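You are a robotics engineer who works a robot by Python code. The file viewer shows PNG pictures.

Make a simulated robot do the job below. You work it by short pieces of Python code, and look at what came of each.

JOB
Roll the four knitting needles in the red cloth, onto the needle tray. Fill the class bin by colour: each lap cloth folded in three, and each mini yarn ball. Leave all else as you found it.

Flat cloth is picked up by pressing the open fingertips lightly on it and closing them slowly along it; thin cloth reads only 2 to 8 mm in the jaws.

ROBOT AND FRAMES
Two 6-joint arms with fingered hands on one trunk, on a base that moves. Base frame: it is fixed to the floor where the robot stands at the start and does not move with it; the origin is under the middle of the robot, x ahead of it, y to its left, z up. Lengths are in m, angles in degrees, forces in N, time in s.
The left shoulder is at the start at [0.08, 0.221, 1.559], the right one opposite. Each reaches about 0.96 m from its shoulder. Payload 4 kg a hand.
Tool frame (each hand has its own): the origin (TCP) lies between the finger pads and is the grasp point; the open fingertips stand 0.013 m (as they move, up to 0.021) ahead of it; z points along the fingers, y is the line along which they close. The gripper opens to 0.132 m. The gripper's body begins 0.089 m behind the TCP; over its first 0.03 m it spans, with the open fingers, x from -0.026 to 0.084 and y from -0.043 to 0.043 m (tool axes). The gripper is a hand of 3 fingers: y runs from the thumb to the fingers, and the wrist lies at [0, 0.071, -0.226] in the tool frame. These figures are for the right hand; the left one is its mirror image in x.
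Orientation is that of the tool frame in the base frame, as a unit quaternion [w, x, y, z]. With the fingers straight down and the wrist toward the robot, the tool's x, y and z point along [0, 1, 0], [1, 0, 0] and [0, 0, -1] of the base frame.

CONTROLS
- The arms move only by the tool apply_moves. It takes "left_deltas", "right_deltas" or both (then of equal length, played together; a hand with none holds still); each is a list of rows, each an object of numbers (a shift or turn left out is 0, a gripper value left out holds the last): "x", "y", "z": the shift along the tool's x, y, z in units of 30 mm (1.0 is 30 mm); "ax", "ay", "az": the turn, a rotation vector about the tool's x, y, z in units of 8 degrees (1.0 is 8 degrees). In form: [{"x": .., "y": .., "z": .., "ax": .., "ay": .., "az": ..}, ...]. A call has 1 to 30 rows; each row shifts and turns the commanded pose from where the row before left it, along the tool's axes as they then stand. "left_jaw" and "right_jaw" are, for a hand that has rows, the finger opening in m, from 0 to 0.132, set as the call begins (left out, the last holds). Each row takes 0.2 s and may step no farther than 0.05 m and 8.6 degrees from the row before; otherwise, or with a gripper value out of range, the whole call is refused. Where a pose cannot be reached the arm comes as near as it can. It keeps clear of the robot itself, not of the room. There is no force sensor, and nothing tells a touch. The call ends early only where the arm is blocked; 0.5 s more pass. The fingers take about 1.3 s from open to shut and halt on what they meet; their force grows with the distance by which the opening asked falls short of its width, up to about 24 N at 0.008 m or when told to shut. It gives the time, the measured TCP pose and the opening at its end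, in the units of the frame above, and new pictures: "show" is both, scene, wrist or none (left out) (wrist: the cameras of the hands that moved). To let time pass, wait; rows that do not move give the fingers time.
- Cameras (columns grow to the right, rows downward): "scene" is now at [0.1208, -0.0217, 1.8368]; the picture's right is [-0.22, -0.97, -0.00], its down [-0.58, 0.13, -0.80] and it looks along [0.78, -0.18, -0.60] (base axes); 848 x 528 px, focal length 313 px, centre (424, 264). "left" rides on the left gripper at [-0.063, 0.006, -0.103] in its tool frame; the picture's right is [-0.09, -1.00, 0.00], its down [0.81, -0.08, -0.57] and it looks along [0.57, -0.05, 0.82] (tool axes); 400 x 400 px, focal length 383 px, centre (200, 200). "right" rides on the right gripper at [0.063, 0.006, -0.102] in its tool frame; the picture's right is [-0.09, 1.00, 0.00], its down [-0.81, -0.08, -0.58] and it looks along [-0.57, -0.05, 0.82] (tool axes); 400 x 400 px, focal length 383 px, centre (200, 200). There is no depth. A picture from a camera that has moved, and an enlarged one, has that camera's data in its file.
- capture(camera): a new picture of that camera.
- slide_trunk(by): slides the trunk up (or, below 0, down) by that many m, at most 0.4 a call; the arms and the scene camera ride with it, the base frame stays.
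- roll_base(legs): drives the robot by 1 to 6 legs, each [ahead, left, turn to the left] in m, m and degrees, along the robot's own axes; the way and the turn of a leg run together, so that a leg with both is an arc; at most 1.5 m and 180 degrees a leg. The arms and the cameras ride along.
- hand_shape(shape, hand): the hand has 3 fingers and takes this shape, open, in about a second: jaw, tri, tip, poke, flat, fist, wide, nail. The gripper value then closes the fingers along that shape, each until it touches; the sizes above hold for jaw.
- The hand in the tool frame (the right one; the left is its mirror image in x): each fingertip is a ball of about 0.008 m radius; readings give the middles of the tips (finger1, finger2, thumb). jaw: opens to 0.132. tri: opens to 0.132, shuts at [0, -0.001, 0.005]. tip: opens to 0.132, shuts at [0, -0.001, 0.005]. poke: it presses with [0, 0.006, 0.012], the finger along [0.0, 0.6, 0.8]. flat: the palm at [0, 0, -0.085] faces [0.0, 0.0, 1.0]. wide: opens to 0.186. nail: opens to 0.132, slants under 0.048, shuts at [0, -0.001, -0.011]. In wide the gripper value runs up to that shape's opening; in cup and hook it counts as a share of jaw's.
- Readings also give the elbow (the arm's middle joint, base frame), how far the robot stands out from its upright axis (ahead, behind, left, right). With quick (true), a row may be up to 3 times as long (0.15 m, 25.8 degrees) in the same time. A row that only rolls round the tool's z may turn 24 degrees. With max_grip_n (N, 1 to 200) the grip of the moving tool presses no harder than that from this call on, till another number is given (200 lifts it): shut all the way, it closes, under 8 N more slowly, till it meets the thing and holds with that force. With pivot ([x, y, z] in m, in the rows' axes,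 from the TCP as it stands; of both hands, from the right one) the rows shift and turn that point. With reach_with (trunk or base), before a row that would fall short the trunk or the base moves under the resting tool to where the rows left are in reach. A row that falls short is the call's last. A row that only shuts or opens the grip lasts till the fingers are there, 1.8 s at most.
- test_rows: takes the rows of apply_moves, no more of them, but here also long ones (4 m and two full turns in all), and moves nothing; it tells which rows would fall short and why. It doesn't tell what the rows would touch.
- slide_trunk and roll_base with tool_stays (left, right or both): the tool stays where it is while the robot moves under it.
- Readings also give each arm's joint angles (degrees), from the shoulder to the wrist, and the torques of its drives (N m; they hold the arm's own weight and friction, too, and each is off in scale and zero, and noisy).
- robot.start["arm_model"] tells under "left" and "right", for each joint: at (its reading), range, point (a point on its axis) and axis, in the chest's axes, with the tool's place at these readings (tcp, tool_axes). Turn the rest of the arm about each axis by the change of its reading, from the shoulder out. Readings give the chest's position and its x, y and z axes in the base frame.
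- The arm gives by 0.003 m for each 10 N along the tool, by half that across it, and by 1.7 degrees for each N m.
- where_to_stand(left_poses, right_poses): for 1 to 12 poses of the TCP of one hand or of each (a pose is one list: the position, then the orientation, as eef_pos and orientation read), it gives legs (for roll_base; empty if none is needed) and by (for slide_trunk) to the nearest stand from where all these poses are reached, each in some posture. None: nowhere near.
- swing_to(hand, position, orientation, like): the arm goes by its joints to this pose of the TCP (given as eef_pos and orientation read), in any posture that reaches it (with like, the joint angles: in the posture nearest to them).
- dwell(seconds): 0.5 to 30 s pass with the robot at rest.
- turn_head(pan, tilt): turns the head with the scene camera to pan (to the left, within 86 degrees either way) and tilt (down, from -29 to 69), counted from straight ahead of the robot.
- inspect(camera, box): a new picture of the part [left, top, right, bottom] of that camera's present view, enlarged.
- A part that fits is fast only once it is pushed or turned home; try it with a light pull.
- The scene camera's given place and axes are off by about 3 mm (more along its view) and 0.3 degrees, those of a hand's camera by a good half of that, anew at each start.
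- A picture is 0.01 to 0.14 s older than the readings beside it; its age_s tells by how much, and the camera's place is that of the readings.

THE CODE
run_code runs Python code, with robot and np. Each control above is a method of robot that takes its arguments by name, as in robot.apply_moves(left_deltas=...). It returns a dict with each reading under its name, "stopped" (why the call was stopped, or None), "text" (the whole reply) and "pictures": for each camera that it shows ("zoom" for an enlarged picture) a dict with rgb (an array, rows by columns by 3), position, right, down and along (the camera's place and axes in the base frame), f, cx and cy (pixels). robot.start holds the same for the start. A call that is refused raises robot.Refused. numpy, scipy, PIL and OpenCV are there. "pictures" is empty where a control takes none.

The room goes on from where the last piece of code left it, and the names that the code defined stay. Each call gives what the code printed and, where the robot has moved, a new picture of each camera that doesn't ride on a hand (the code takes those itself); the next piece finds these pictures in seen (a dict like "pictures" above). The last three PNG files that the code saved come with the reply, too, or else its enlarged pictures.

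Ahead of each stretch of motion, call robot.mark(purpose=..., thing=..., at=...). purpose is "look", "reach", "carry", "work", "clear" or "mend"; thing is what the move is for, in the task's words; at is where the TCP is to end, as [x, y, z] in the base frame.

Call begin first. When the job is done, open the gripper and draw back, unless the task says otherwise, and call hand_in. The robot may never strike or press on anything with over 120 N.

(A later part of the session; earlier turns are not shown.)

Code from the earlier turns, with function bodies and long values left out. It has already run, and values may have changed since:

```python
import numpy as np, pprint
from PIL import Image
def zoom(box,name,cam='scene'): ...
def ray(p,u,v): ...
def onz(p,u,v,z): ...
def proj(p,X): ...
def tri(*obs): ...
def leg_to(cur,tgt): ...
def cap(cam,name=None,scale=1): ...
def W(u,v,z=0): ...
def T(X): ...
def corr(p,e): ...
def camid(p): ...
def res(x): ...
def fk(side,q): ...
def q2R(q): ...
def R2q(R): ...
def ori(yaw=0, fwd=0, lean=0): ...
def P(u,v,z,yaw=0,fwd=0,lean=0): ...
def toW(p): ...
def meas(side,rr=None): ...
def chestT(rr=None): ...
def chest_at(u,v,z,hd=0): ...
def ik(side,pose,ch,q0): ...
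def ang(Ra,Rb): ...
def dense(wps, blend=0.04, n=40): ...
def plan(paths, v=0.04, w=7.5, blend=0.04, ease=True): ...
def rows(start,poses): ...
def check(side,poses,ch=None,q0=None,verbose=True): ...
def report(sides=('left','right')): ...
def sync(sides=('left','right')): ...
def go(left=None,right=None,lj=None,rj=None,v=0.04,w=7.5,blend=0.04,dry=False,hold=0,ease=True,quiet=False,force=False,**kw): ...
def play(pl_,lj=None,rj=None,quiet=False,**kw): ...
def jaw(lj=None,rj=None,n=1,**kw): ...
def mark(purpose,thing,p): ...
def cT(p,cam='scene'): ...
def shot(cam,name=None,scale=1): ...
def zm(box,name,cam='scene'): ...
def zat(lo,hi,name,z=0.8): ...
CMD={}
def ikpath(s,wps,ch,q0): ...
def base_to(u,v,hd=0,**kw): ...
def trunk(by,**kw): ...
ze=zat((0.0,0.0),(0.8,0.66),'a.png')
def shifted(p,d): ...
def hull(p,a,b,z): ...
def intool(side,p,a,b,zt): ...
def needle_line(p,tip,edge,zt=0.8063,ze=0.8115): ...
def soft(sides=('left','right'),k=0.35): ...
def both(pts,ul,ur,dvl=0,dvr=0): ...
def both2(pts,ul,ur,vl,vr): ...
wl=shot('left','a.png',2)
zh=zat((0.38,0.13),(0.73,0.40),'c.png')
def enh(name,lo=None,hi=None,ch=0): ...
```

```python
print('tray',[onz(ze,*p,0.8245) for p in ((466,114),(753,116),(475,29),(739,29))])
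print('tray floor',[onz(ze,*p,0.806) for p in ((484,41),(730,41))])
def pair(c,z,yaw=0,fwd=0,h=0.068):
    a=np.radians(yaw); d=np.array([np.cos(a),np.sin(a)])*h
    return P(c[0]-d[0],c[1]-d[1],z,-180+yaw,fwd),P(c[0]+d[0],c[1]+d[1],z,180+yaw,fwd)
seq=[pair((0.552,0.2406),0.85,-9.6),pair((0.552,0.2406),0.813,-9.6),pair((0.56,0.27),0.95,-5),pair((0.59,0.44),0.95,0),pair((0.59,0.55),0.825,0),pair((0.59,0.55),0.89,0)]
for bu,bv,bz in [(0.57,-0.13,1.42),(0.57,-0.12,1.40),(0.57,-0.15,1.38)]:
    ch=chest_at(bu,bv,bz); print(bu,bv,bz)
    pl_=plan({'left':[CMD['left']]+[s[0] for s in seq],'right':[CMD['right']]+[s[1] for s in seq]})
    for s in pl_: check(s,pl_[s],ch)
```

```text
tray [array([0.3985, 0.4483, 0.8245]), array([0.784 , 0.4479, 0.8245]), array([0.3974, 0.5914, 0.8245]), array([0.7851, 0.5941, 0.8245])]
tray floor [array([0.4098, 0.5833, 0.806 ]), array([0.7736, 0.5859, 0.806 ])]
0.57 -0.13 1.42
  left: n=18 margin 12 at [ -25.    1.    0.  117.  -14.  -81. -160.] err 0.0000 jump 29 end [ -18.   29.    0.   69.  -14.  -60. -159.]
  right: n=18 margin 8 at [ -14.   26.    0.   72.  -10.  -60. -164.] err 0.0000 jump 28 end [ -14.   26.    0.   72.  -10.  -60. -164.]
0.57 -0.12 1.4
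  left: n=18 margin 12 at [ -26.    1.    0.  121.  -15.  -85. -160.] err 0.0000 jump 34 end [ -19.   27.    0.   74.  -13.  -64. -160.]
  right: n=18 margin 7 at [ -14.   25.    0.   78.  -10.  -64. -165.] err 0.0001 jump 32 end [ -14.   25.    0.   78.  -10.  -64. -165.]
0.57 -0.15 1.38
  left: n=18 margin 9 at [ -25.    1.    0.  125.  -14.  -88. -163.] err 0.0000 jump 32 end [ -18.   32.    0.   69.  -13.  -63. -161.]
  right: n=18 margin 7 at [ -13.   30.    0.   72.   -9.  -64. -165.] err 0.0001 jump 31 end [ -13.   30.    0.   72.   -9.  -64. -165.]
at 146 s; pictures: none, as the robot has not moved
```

```python
mark('reach','the bundle of needles in the red cloth',P(0.619,0.229,0.85))
def keep(f,*a,**k):
    old=dict(CMD); rr=f(*a,**k)
    for s in old:
        m=meas(s); print(s,'moved',(m[0]-old[s][0])*1000,round(ang(m[1],old[s][1]),1))
    return rr
keep(base_to,0.57,-0.13,tool_stays='both')
keep(trunk,-0.06,tool_stays='both')
C=np.array([0.552,0.2406])
a,b=pair(C+[0.004,0.03],0.862,-8); a2,b2=pair(C,0.846,-9.6)
go(left=[(CMD['left'][0]+[0,-0.02,0.015],CMD['left'][1]),a,a2],right=[(CMD['right'][0]+[0,-0.02,0.015],CMD['right'][1]),b,b2],lj=0.078,rj=0.078,v=0.03,blend=0.02)
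wl=shot('left','a.png',2); wr=shot('right','b.png',2)
```

```text
base None [ 0.5723 -0.1291  0.    ] 0.10000000000000853 [0.585, 0.29, 0.314, 0.316]
left moved [ 2.1887  2.7667 -1.3   ] 0.3
right moved [-0.9918  1.1332  0.    ] 0.3
trunk None [ 0.568 -0.127  1.419]
left moved [-0.8988 -0.6872  0.5   ] 0.0
right moved [-0.4559  0.3635 -0.1   ] 0.0
  left: n=7 margin 13 at [ -26.  -13.    0.  116.  -14.  -65. -159.] err 0.0002 jump 4 end [ -29.  -18.    0.  117.  -14.  -62. -159.]
  right: n=7 margin 21 at [ -26.   -0.    0.  101.  -21.  -59. -151.] err 0.0001 jump 5 end [ -41.  -16.    0.  116.  -31.  -74. -128.]
left: t=151.7 at [0.4846 0.2513 0.8449] off [-0.3571 -0.6234 -1.1   ] mm 0.3 deg gap 0.0769 tips [[-0.0123, 0.046, 0.0045], [0.0121, 0.0473, 0.0048], [0.0002, -0.0475, 0.0038]]
right: t=151.7 at [0.618  0.2276 0.8465] off [-1.0223 -1.6985  0.5   ] mm 0.2 deg gap 0.0771 tips [[0.012, 0.046, 0.0047], [-0.012, 0.0459, 0.0049], [-0.0002, -0.0472, 0.0045]]
at 152 s; pictures: scene, a.png, b.png
```

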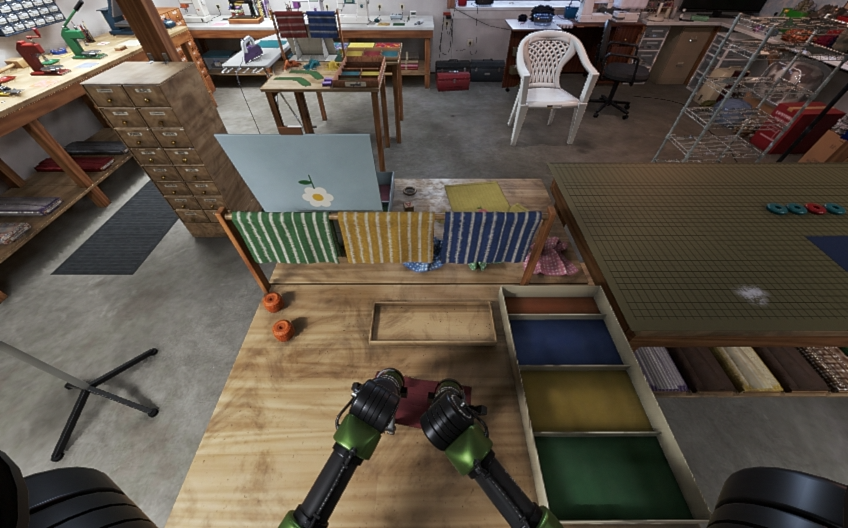

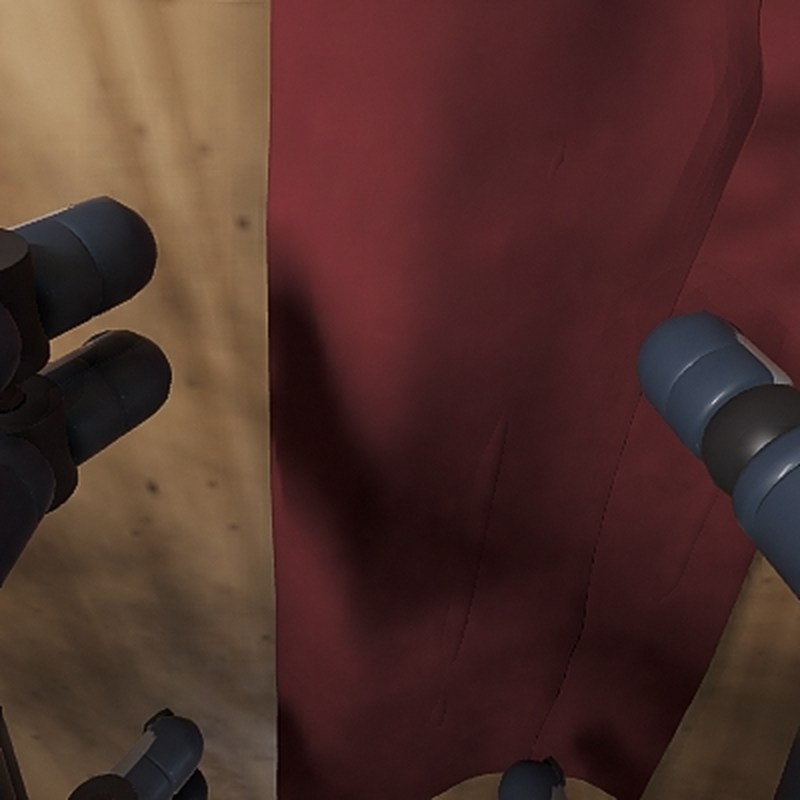

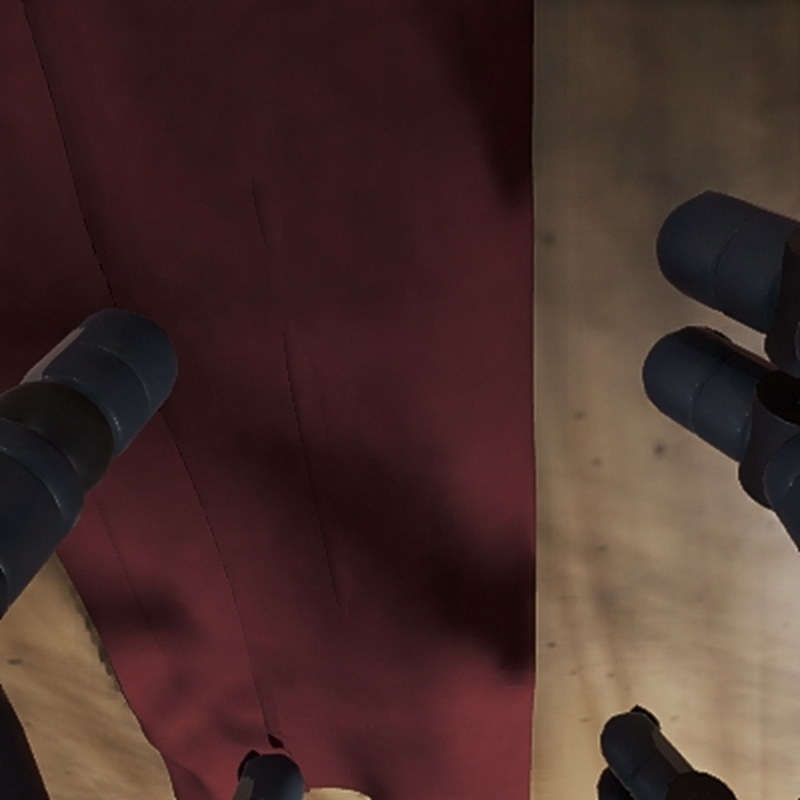

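```python
def pk(X,yaw=-9.6):
    a=np.radians(yaw); d=X[:2]-C; return np.array([d@[np.cos(a),np.sin(a)],d@[-np.sin(a),np.cos(a)]]).round(4)
print('L near',[pk(hull(wl,*p,0.808)) for p in ((271,0),(268,300),(275,600))])
print('R near',[pk(hull(wr,*p,0.808)) for p in ((535,0),(534,300),(535,600))])
print('line',tri((wl,505/2,422/2),(wr,343/2,607/2)),[pk(hull(wl,*p,0.815)) for p in ((562,145),(505,422),(455,660))],[pk(hull(wr,*p,0.815)) for p in ((255,180),(287,335),(343,607))])
print('edge',[pk(hull(wl,*p,0.805)) for p in ((760,100),(675,310),(600,540))],[pk(hull(wr,*p,0.805)) for p in ((25,0),(113,300),(200,500))])
print('ends',pk(hull(wl,495,773,0.803)),pk(hull(wr,335,789,0.803)))
enh('a.png');enh('b.png')
```

```text
L near [array([-0.1101, -0.0248]), array([-0.0548, -0.0258]), array([ 0.0378, -0.0247])]
R near [array([ 0.1107, -0.0278]), array([ 0.055 , -0.0279]), array([-0.0378, -0.0286])]
line (array([0.5251, 0.2708, 0.812 ]), [0.0016, 0.0016]) [array([-0.0933,  0.026 ]), array([-0.0335,  0.0263]), array([0.05  , 0.0264])] [array([0.0875, 0.0229]), array([0.0554, 0.0229]), array([-0.0276,  0.0229])]
edge [array([-0.1016,  0.0619]), array([-0.0587,  0.0593]), array([0.0097, 0.0599])] [array([0.1184, 0.0577]), array([0.0617, 0.0603]), array([0.0044, 0.0558])]
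ends [0.1286 0.0517] [-0.1393  0.0421]
at 152 s; pictures: a.png, b.png
```

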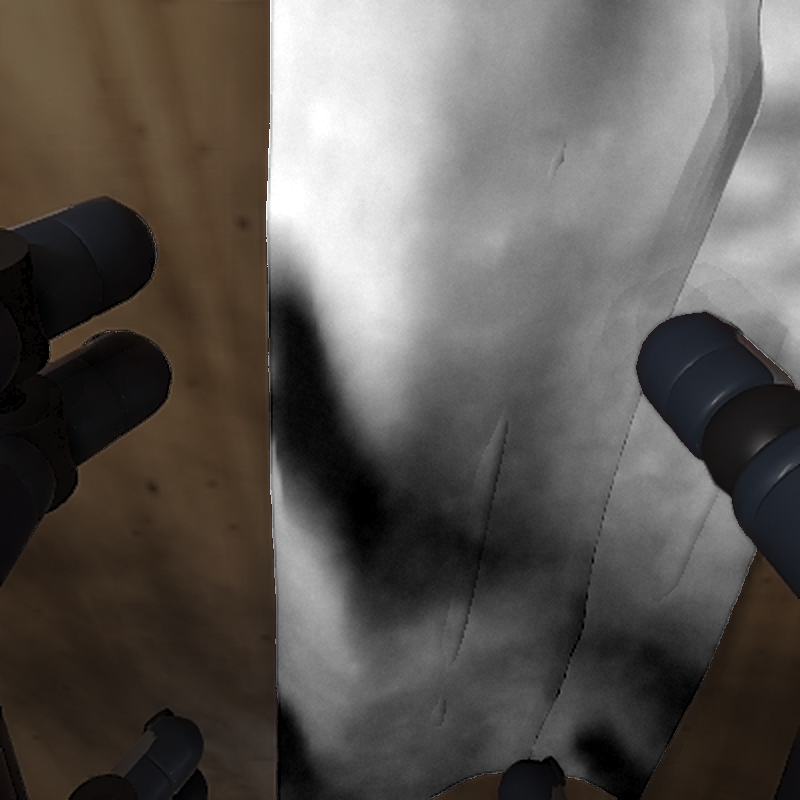

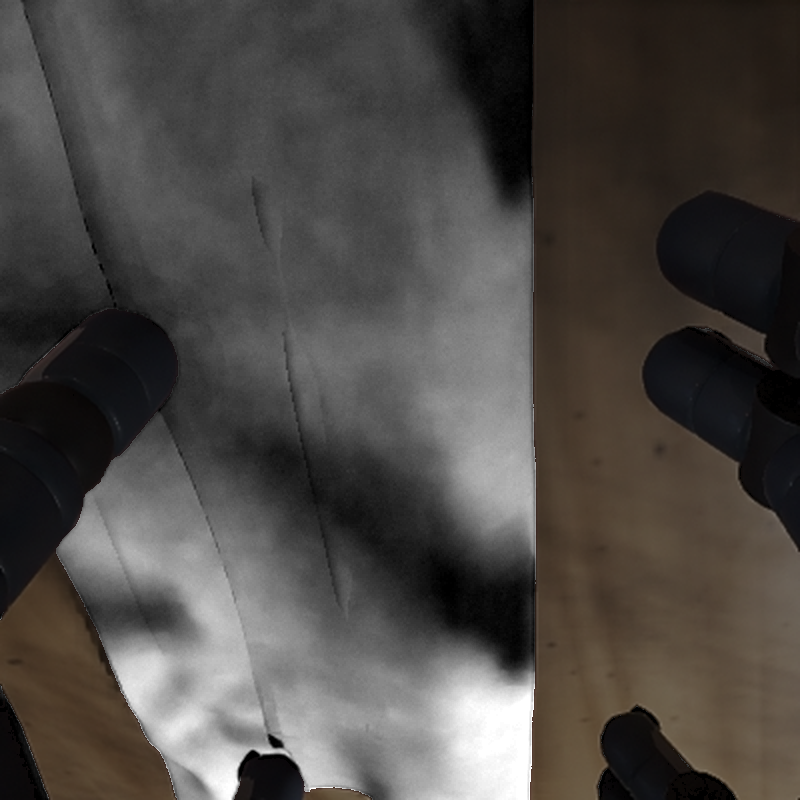

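```python
soft()
C2=C+np.array([np.sin(np.radians(9.6)),np.cos(np.radians(9.6))])*(-0.001)
a,b=pair(C2,0.83,-9.6,1); a2,b2=pair(C2,0.8135,-9.6,1)
go(left=[a,a2],right=[b,b2],lj=0.061,rj=0.061,v=0.007)
wl=shot('left','c.png',2)
jaw(0.0,0.0,max_grip_n=7,n=4)
wl=shot('left','a.png',2); wr=shot('right','b.png',2)
```

```text
left: n=6 margin 13 at [ -28.  -18.    0.  117.  -13.  -62. -159.] err 0.0001 jump 1 end [ -28.  -17.    0.  112.  -14.  -58. -158.]
  right: n=6 margin 32 at [ -41.  -16.    0.  115.  -31.  -74. -128.] err 0.0001 jump 1 end [ -40.  -15.    0.  110.  -31.  -70. -126.]
left: t=153.3 at [0.4856 0.2516 0.8148] off [0.8538 0.6268 1.3   ] mm 0.6 deg gap 0.0607 tips [[-0.012, 0.0376, 0.0038], [0.0126, 0.0386, 0.0047], [-0.0006, -0.0407, 0.0034]]
right: t=153.3 at [0.6202 0.2284 0.8151] off [1.2724 0.1133 1.6   ] mm 0.5 deg gap 0.0602 tips [[0.0126, 0.0384, 0.0056], [-0.0122, 0.0385, 0.0051], [0.0, -0.0395, 0.0038]]
left: t=155.1 at [0.4857 0.2517 0.8146] off [0.867  0.7259 1.1   ] mm 0.6 deg gap 0.0427 tips [[-0.0117, 0.0281, 0.0055], [0.0112, 0.028, 0.0047], [-0.0003, -0.0316, 0.0041]]
right: t=155.1 at [0.619  0.2303 0.8147] off [0.1095 1.9835 1.2   ] mm 0.5 deg gap 0.0425 tips [[0.0117, 0.025, 0.0072], [-0.0123, 0.026, 0.0049], [-0.0001, -0.0343, 0.0035]]
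at 156 s; pictures: scene, c.png, a.png, b.png
```

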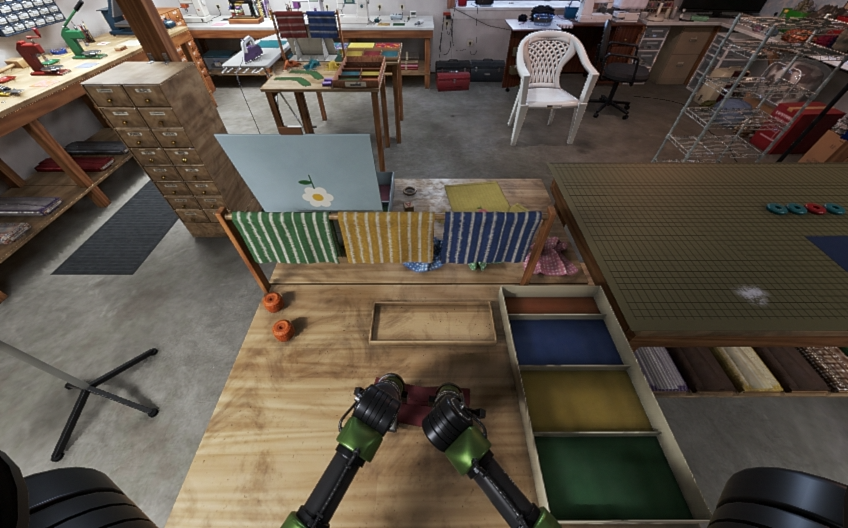

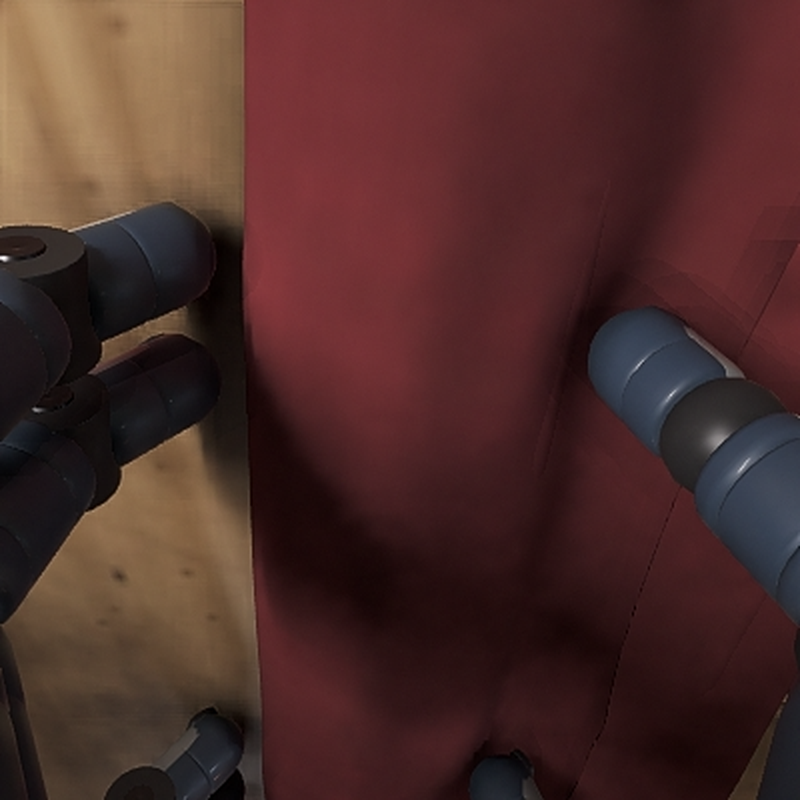

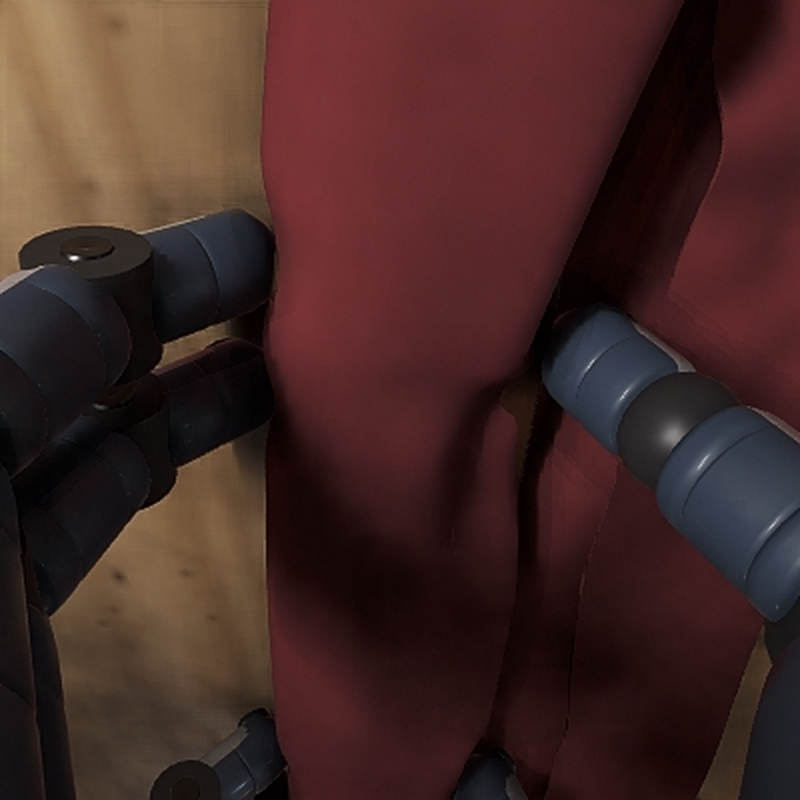

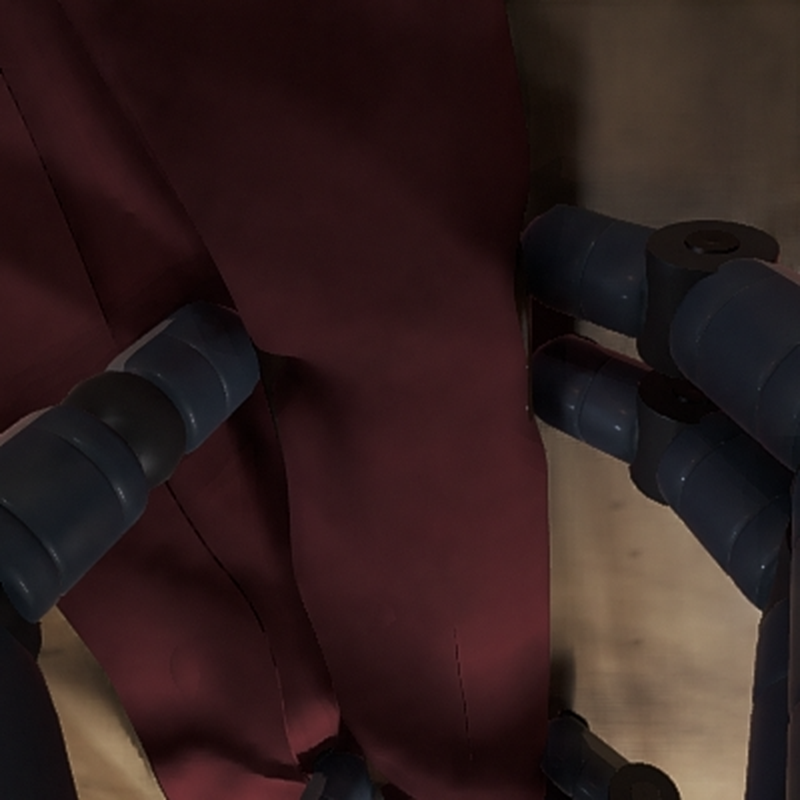

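```python
mark('work','red cloth with the needles',P(0.62,0.235,0.835))
a,b=pair(C2+[0,0.003],0.836,-9.6,1)
go(left=[a],right=[b],v=0.009,max_grip_n=4)
wl=shot('left','a.png',2); wr=shot('right','b.png',2)
zh=zat((0.38,0.13),(0.73,0.40),'c.png')
```

```text
left: n=4 margin 12 at [ -28.  -17.    0.  115.  -13.  -62. -160.] err 0.0001 jump 1 end [ -28.  -17.    0.  115.  -13.  -62. -160.]
  right: n=4 margin 33 at [ -40.  -15.    0.  114.  -30.  -73. -129.] err 0.0001 jump 1 end [ -40.  -15.    0.  114.  -30.  -73. -129.]
left: t=157.0 at [0.4848 0.2549 0.8366] off [-0.0116  0.9706  0.6   ] mm 0.4 deg gap 0.0232 tips [[-0.0119, 0.0195, 0.0053], [0.0125, 0.0201, 0.0061], [-0.0001, -0.0218, 0.0042]]
right: t=157.0 at [0.6218 0.232  0.8363] off [2.9644 0.7212 0.3   ] mm 0.2 deg gap 0.0288 tips [[0.0121, 0.0186, 0.0046], [-0.0116, 0.0198, 0.0059], [0.0009, -0.0263, 0.0038]]
at 158 s; pictures: scene, a.png, b.png, c.png
```

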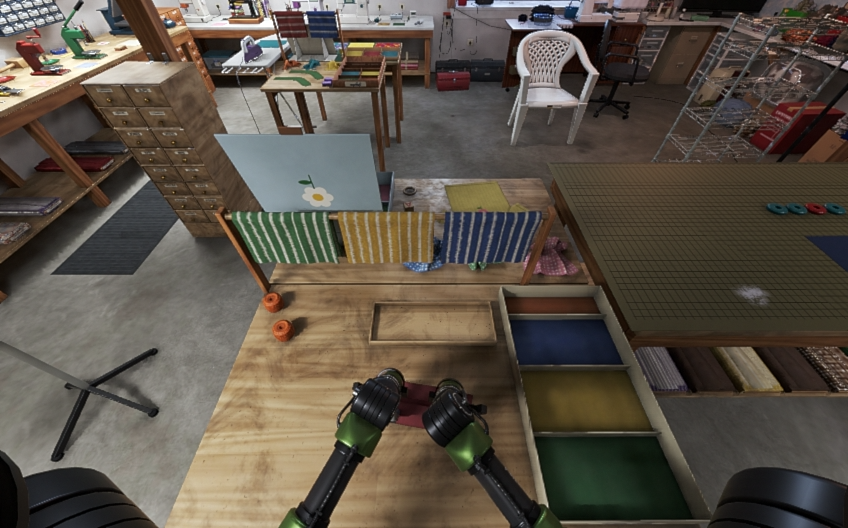

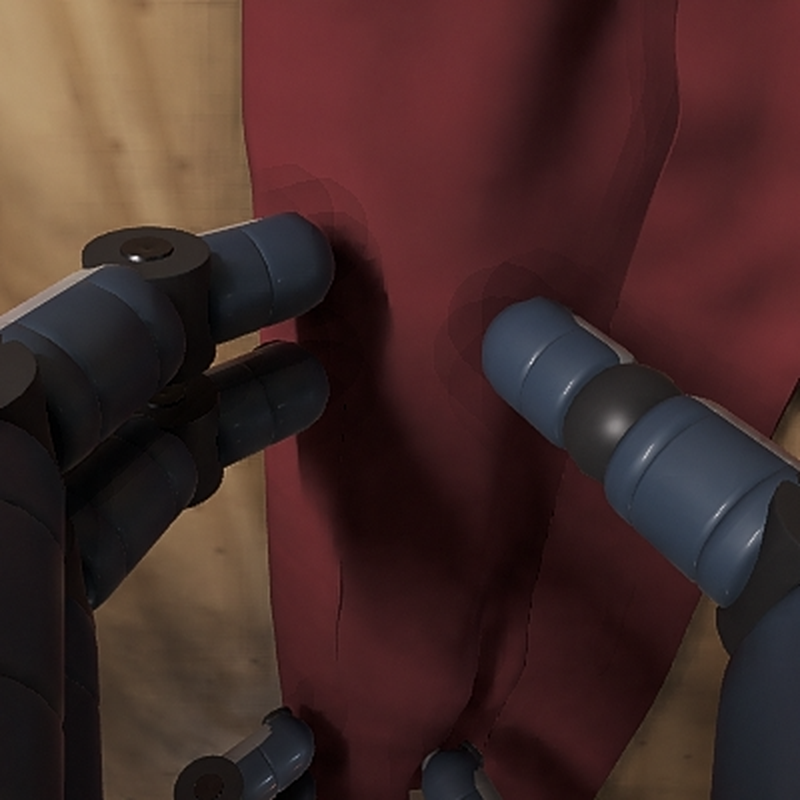

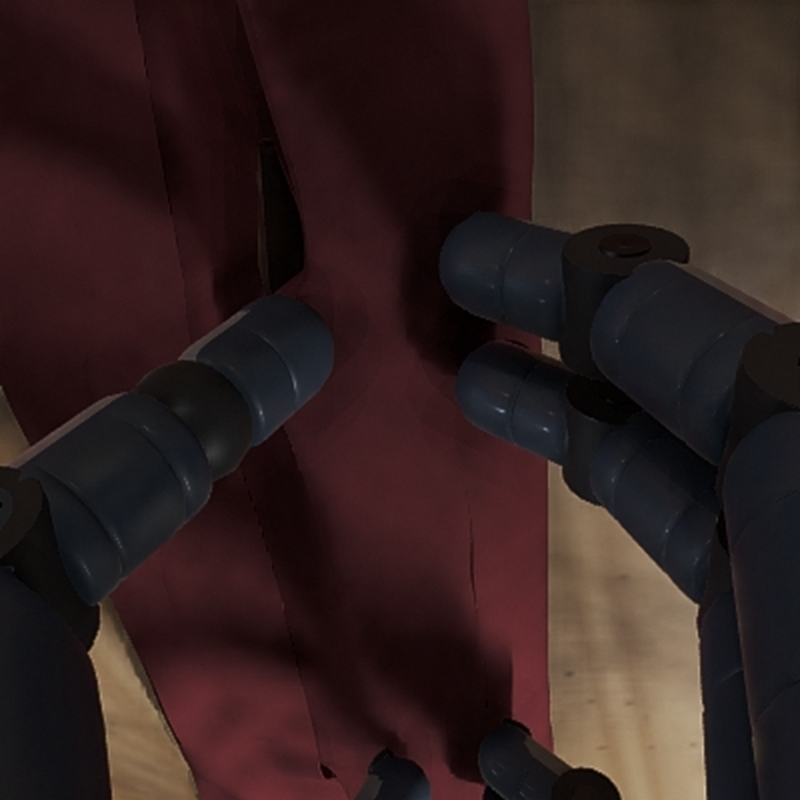

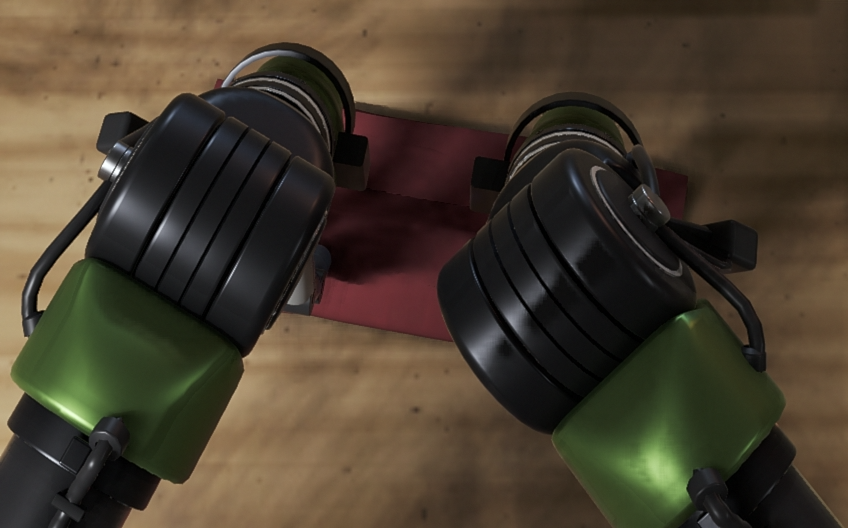

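```python
def bright(name,g=0.55):
    im=np.array(Image.open(name).convert('RGB')).astype(float)/255; im=(im/np.percentile(im,99.7))
    Image.fromarray((np.clip(im,0,1)**g*255).astype(np.uint8)).save(name)
def hz(cam,box,name,g=0.6):
    p=zm(box,name,cam); im=Image.open(name).resize((800,800),Image.LANCZOS); im.save(name); bright(name,g); return p
pz=hz('right',[80,20,220,160],'a.png')
pz2=hz('left',[180,290,290,400],'b.png')
wr=shot('right','c.png',2); bright('c.png')
```

```text
at 159 s; pictures: a.png, b.png, c.png
```

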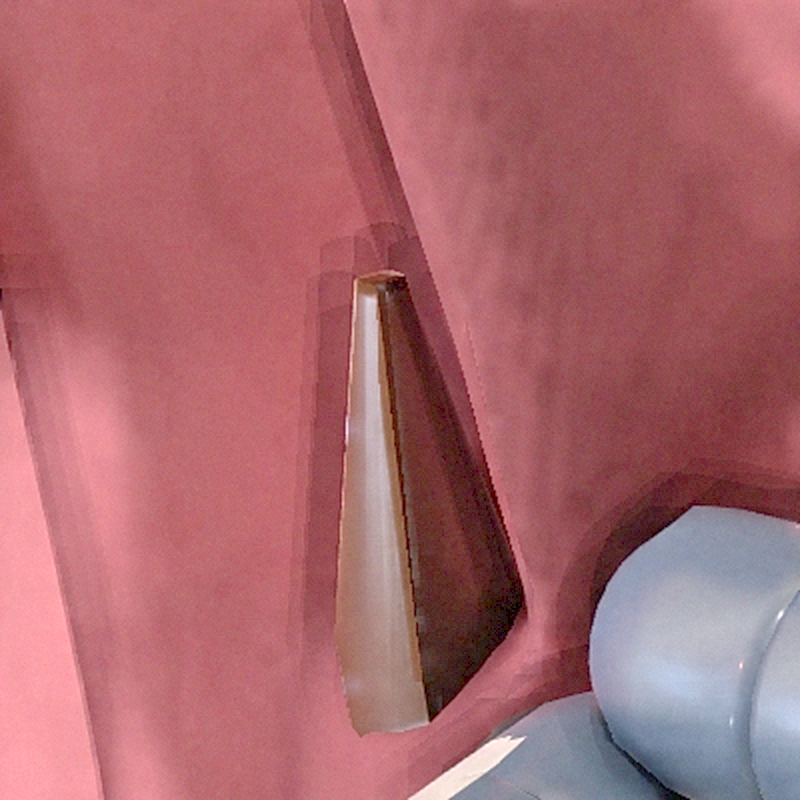

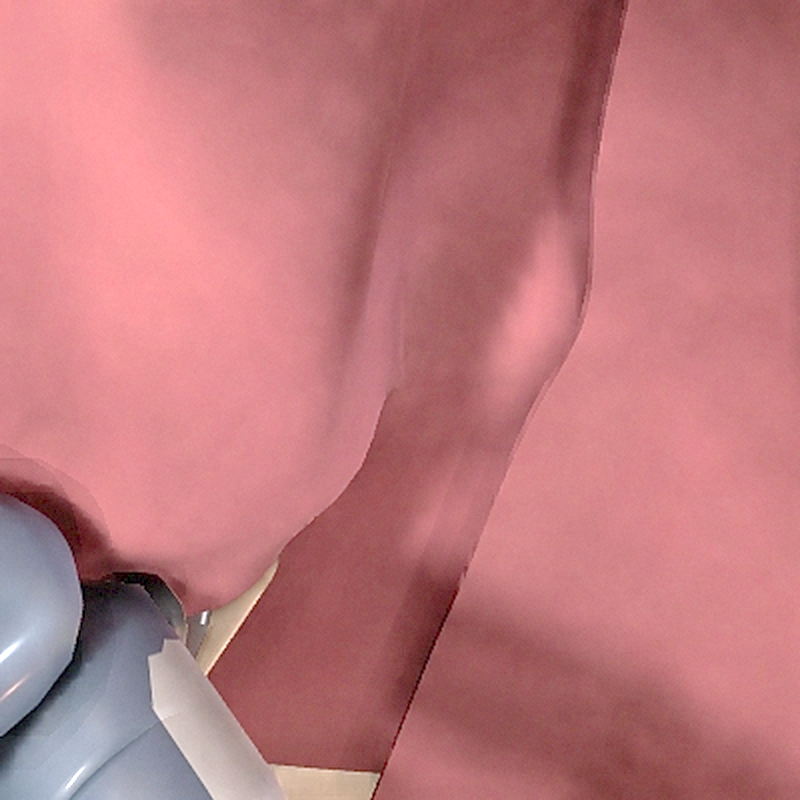

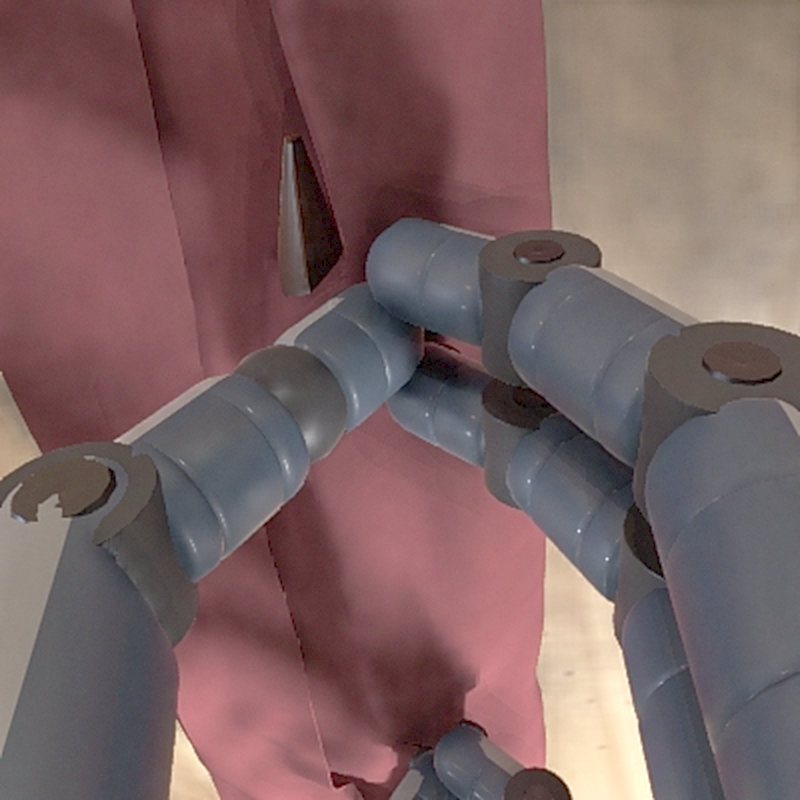

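```python
print('tip',pk(hull(wr,291,137,0.81)),pk(hull(wr,305,290,0.815)))
def ends(c,z,yaw,aL,aR,toe=10,fwd=0,pL=0,pR=0):
    a=np.radians(yaw); d=np.array([np.cos(a),np.sin(a)]); n=np.array([-d[1],d[0]]); c=np.array(c)
    l=c+aL*d+pL*n; r_=c+aR*d+pR*n
    return P(l[0],l[1],z,-180+yaw+toe,fwd),P(r_[0],r_[1],z,180+yaw-toe,fwd)
seq=[ends(C,0.85,-9.6,-0.131,0.121,8),ends(C,0.813,-9.6,-0.131,0.121,8),ends((0.56,0.27),0.95,-5,-0.126,0.126,8),ends((0.59,0.42),0.95,0,-0.126,0.126,8),ends((0.59,0.53),0.825,0,-0.126,0.126,8),ends((0.59,0.53),0.89,0,-0.126,0.126,8)]
pl_=plan({'left':[CMD['left']]+[s[0] for s in seq],'right':[CMD['right']]+[s[1] for s in seq]})
for s in pl_: check(s,pl_[s])
soft()
mark('mend','ends of the red cloth roll',seq[0][1])
a,b=pair(C2+[0,0.003],0.85,-9.6,1)
go(left=[a,seq[0][0]],right=[b,seq[0][1]],lj=0.066,rj=0.066,v=[0.006,0.02],blend=0.008,max_grip_n=200)
wl=shot('left','a.png',2); wr=shot('right','b.png',2); bright('a.png',0.7); bright('b.png',0.7)
zh=zat((0.38,0.13),(0.73,0.40),'c.png'); bright('c.png',0.7)
```

```text
tip [0.0964 0.0192] [0.071  0.0207]
  left: n=16 margin 11 at [ -17.  -19.    0.  117.  -12.  -60. -161.] err 0.0001 jump 11 end [ -14.   23.    0.   77.  -16.  -63. -156.]
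  right: n=16 margin 10 at [ -11.   10.    0.  102.  -13.  -74. -162.] err 0.0000 jump 11 end [  -9.   22.    0.   79.  -12.  -63. -161.]
  left: n=7 margin 9 at [ -17.  -19.    0.  119.  -11.  -62. -163.] err 0.0001 jump 3 end [ -17.  -19.    0.  119.  -11.  -62. -163.]
  right: n=7 margin 27 at [ -34.  -20.    0.  120.  -31.  -75. -127.] err 0.0001 jump 2 end [ -34.  -20.    0.  120.  -31.  -75. -127.]
left: t=160.7 at [0.422  0.2626 0.8503] off [-0.798  0.143  0.3  ] mm 0.2 deg gap 0.0663 tips [[-0.0124, 0.0412, 0.0063], [0.012, 0.0414, 0.0061], [0.0004, -0.0416, 0.0039]]
right: t=160.7 at [0.6699 0.2218 0.849 ] off [-1.3799  1.4259 -1.    ] mm 0.2 deg gap 0.0655 tips [[0.012, 0.0415, 0.0051], [-0.0123, 0.0412, 0.005], [0.0005, -0.0422, 0.0051]]
at 161 s; pictures: scene, a.png, b.png, c.png
```

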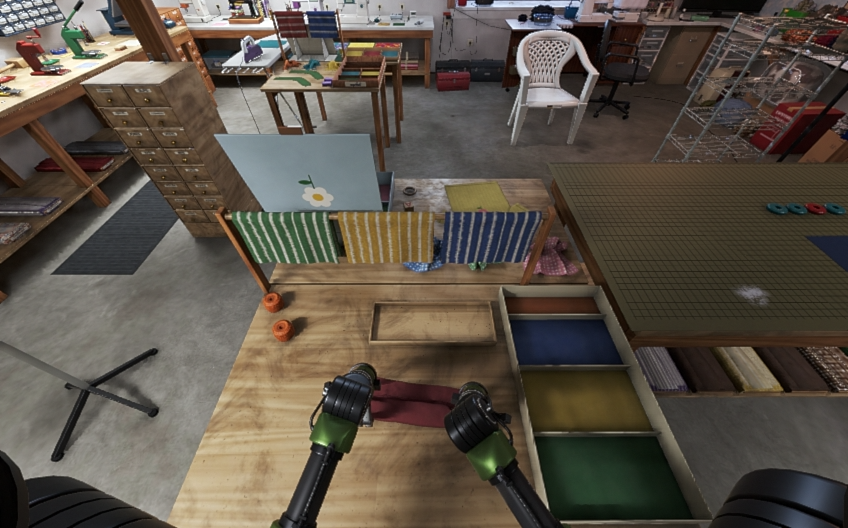

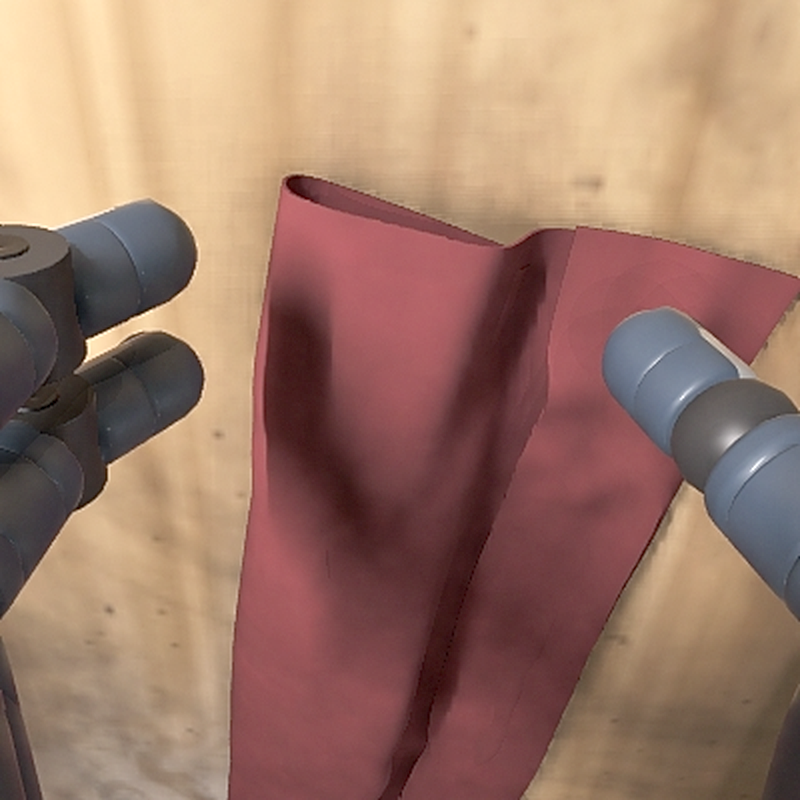

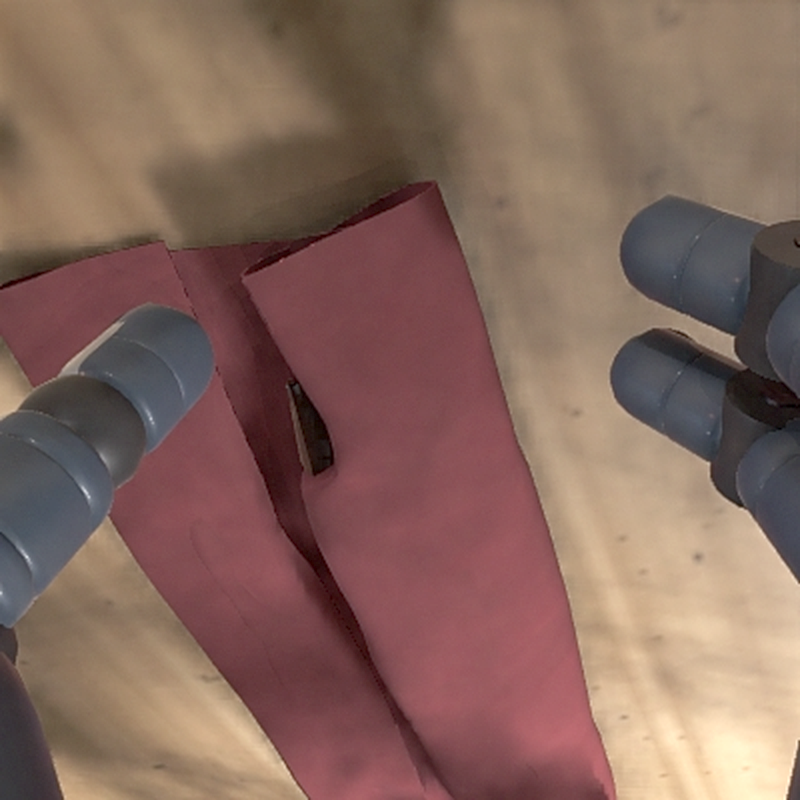

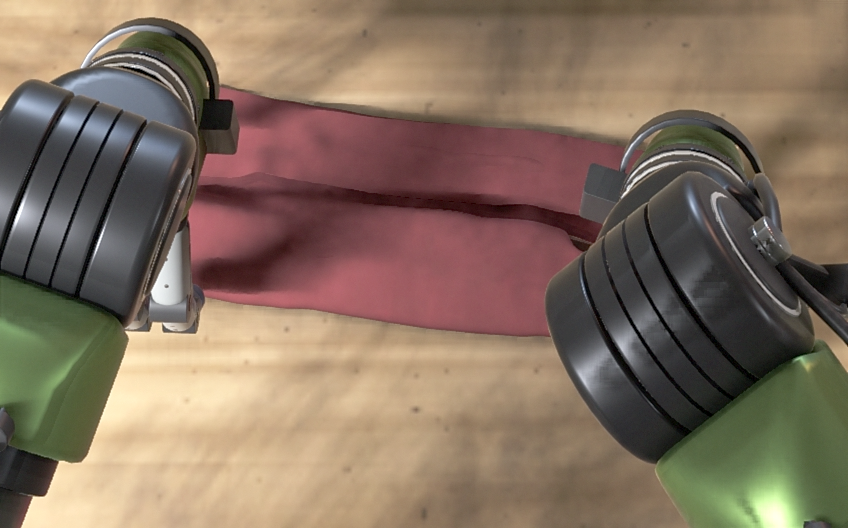

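```python
print('L nearfold end',pk(hull(wl,284,180,0.806)),'fold',pk(hull(wl,262,330,0.807)),'far side end',pk(hull(wl,508,246,0.812)),pk(hull(wl,535,230,0.804)),'short edge',pk(hull(wl,576,228,0.805)),pk(hull(wl,550,350,0.805)),'apex',pk(hull(wl,798,276,0.805)))
print('R nearfold end',pk(hull(wr,436,183,0.809)),'fold',pk(hull(wr,480,320,0.809)),'far side end',pk(hull(wr,243,275,0.816)),pk(hull(wr,285,241,0.804)),'short edge',pk(hull(wr,163,241,0.805)),pk(hull(wr,215,370,0.805)),'apex',pk(hull(wr,0,288,0.805)),'tip',pk(hull(wr,293,383,0.81)))
print('mid: near',pk(onz(zh,400,324,0.807)),'far',pk(onz(zh,400,205,0.818)),'edge',pk(onz(zh,400,194,0.805)),'apex',pk(onz(zh,400,119,0.805)))
pz=hz('left',[120,60,300,160],'a.png',0.7)
pz2=hz('right',[70,70,250,250],'b.png',0.7)
```

```text
L nearfold end [-0.1383 -0.0255] fold [-0.1046 -0.0252] far side end [-0.1375  0.0196] [-0.139   0.0259] short edge [-0.1417  0.0335] [-0.1132  0.0382] apex [-0.1425  0.083 ]
R nearfold end [ 0.1311 -0.0089] fold [ 0.1001 -0.012 ] far side end [0.1242 0.0309] [0.1245 0.0238] short edge [0.1305 0.0477] [0.0987 0.0487] apex [0.1284 0.0855] tip [0.0943 0.031 ]
mid: near [-0.0083 -0.0231] far [-0.0189  0.0326] edge [-0.0211  0.0427] apex [-0.0291  0.0838]
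at 161 s; pictures: a.png, b.png
```

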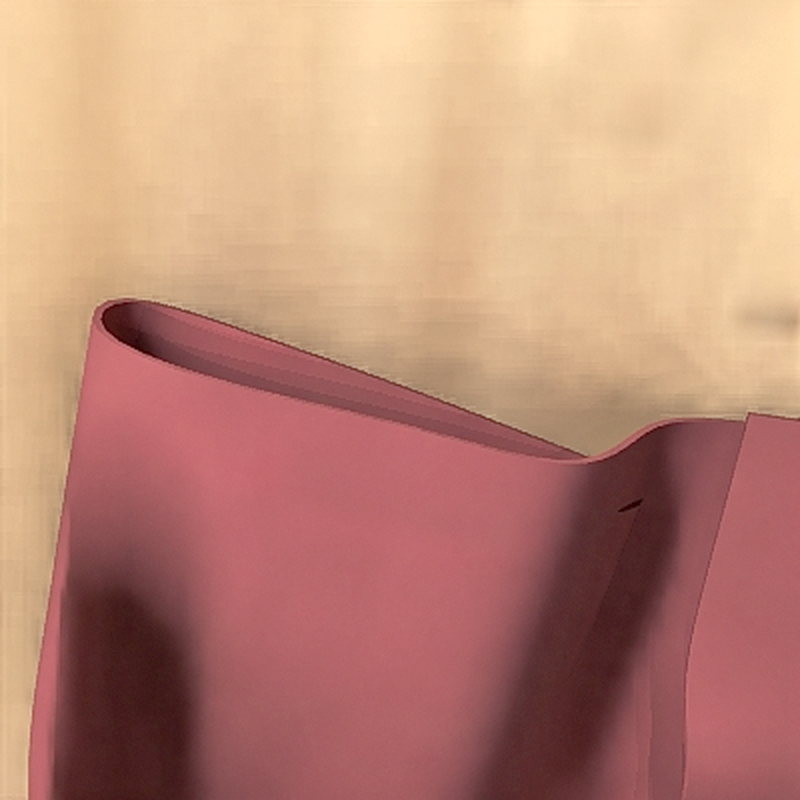

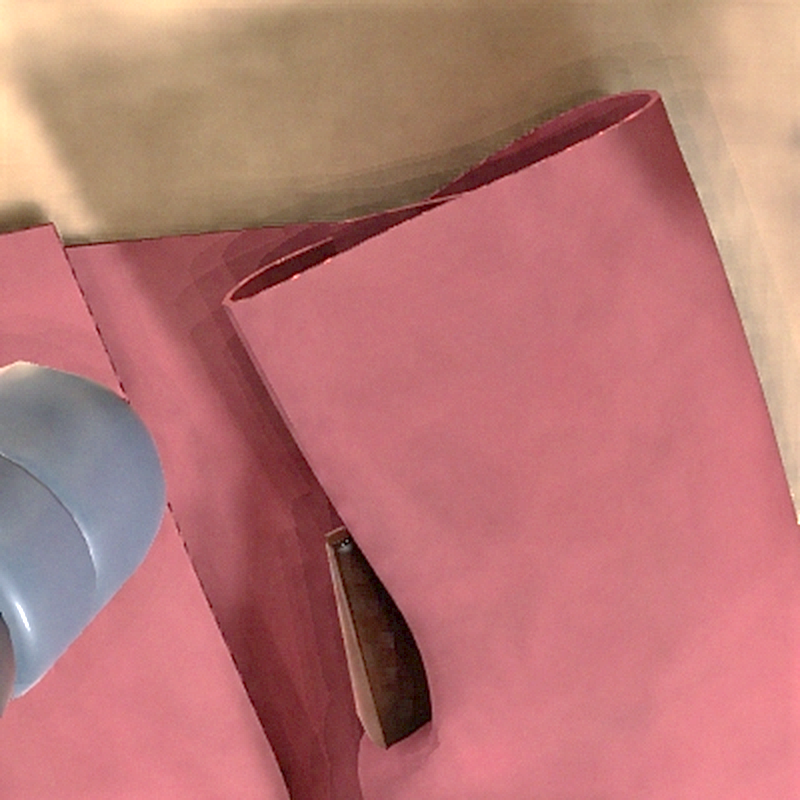

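```python
def pc(a,p,yaw=-9.6):
    y=np.radians(yaw); return C+a*np.array([np.cos(y),np.sin(y)])+p*np.array([-np.sin(y),np.cos(y)])
l=pc(-0.130,-0.002); r_=pc(0.1205,0.009); print(l,r_)
soft()
go(left=[P(*l,0.835,-184,1),P(*l,0.8135,-184,1)],right=[P(*r_,0.835,174,1),P(*r_,0.8135,174,1)],lj=0.051,rj=0.044,v=0.008,blend=0.005)
wl=shot('left','a.png',2); wr=shot('right','b.png',2); bright('a.png',0.7); bright('b.png',0.7)
```

```text
[0.4235 0.2603] [0.6723 0.2294]
  left: n=6 margin 6 at [ -16.  -19.    0.  117.   -9.  -59. -166.] err 0.0001 jump 1 end [ -16.  -19.    0.  113.   -9.  -56. -165.]
  right: n=6 margin 28 at [ -33.  -20.    0.  119.  -30.  -73. -130.] err 0.0001 jump 6 end [ -30.  -20.    0.  114.  -24.  -63. -139.]
left: t=162.3 at [0.424  0.2601 0.8156] off [ 0.5384 -0.2031  2.1   ] mm 0.4 deg gap 0.0512 tips [[-0.0116, 0.0333, 0.0049], [0.0114, 0.0342, 0.0053], [-0.0002, -0.0333, 0.0036]]
right: t=162.3 at [0.6729 0.2265 0.8156] off [ 0.5532 -2.8796  2.1   ] mm 0.5 deg gap 0.0435 tips [[0.0124, 0.0301, 0.0048], [-0.0115, 0.0297, 0.0047], [0.0001, -0.03, 0.0042]]
at 163 s; pictures: scene, a.png, b.png
```

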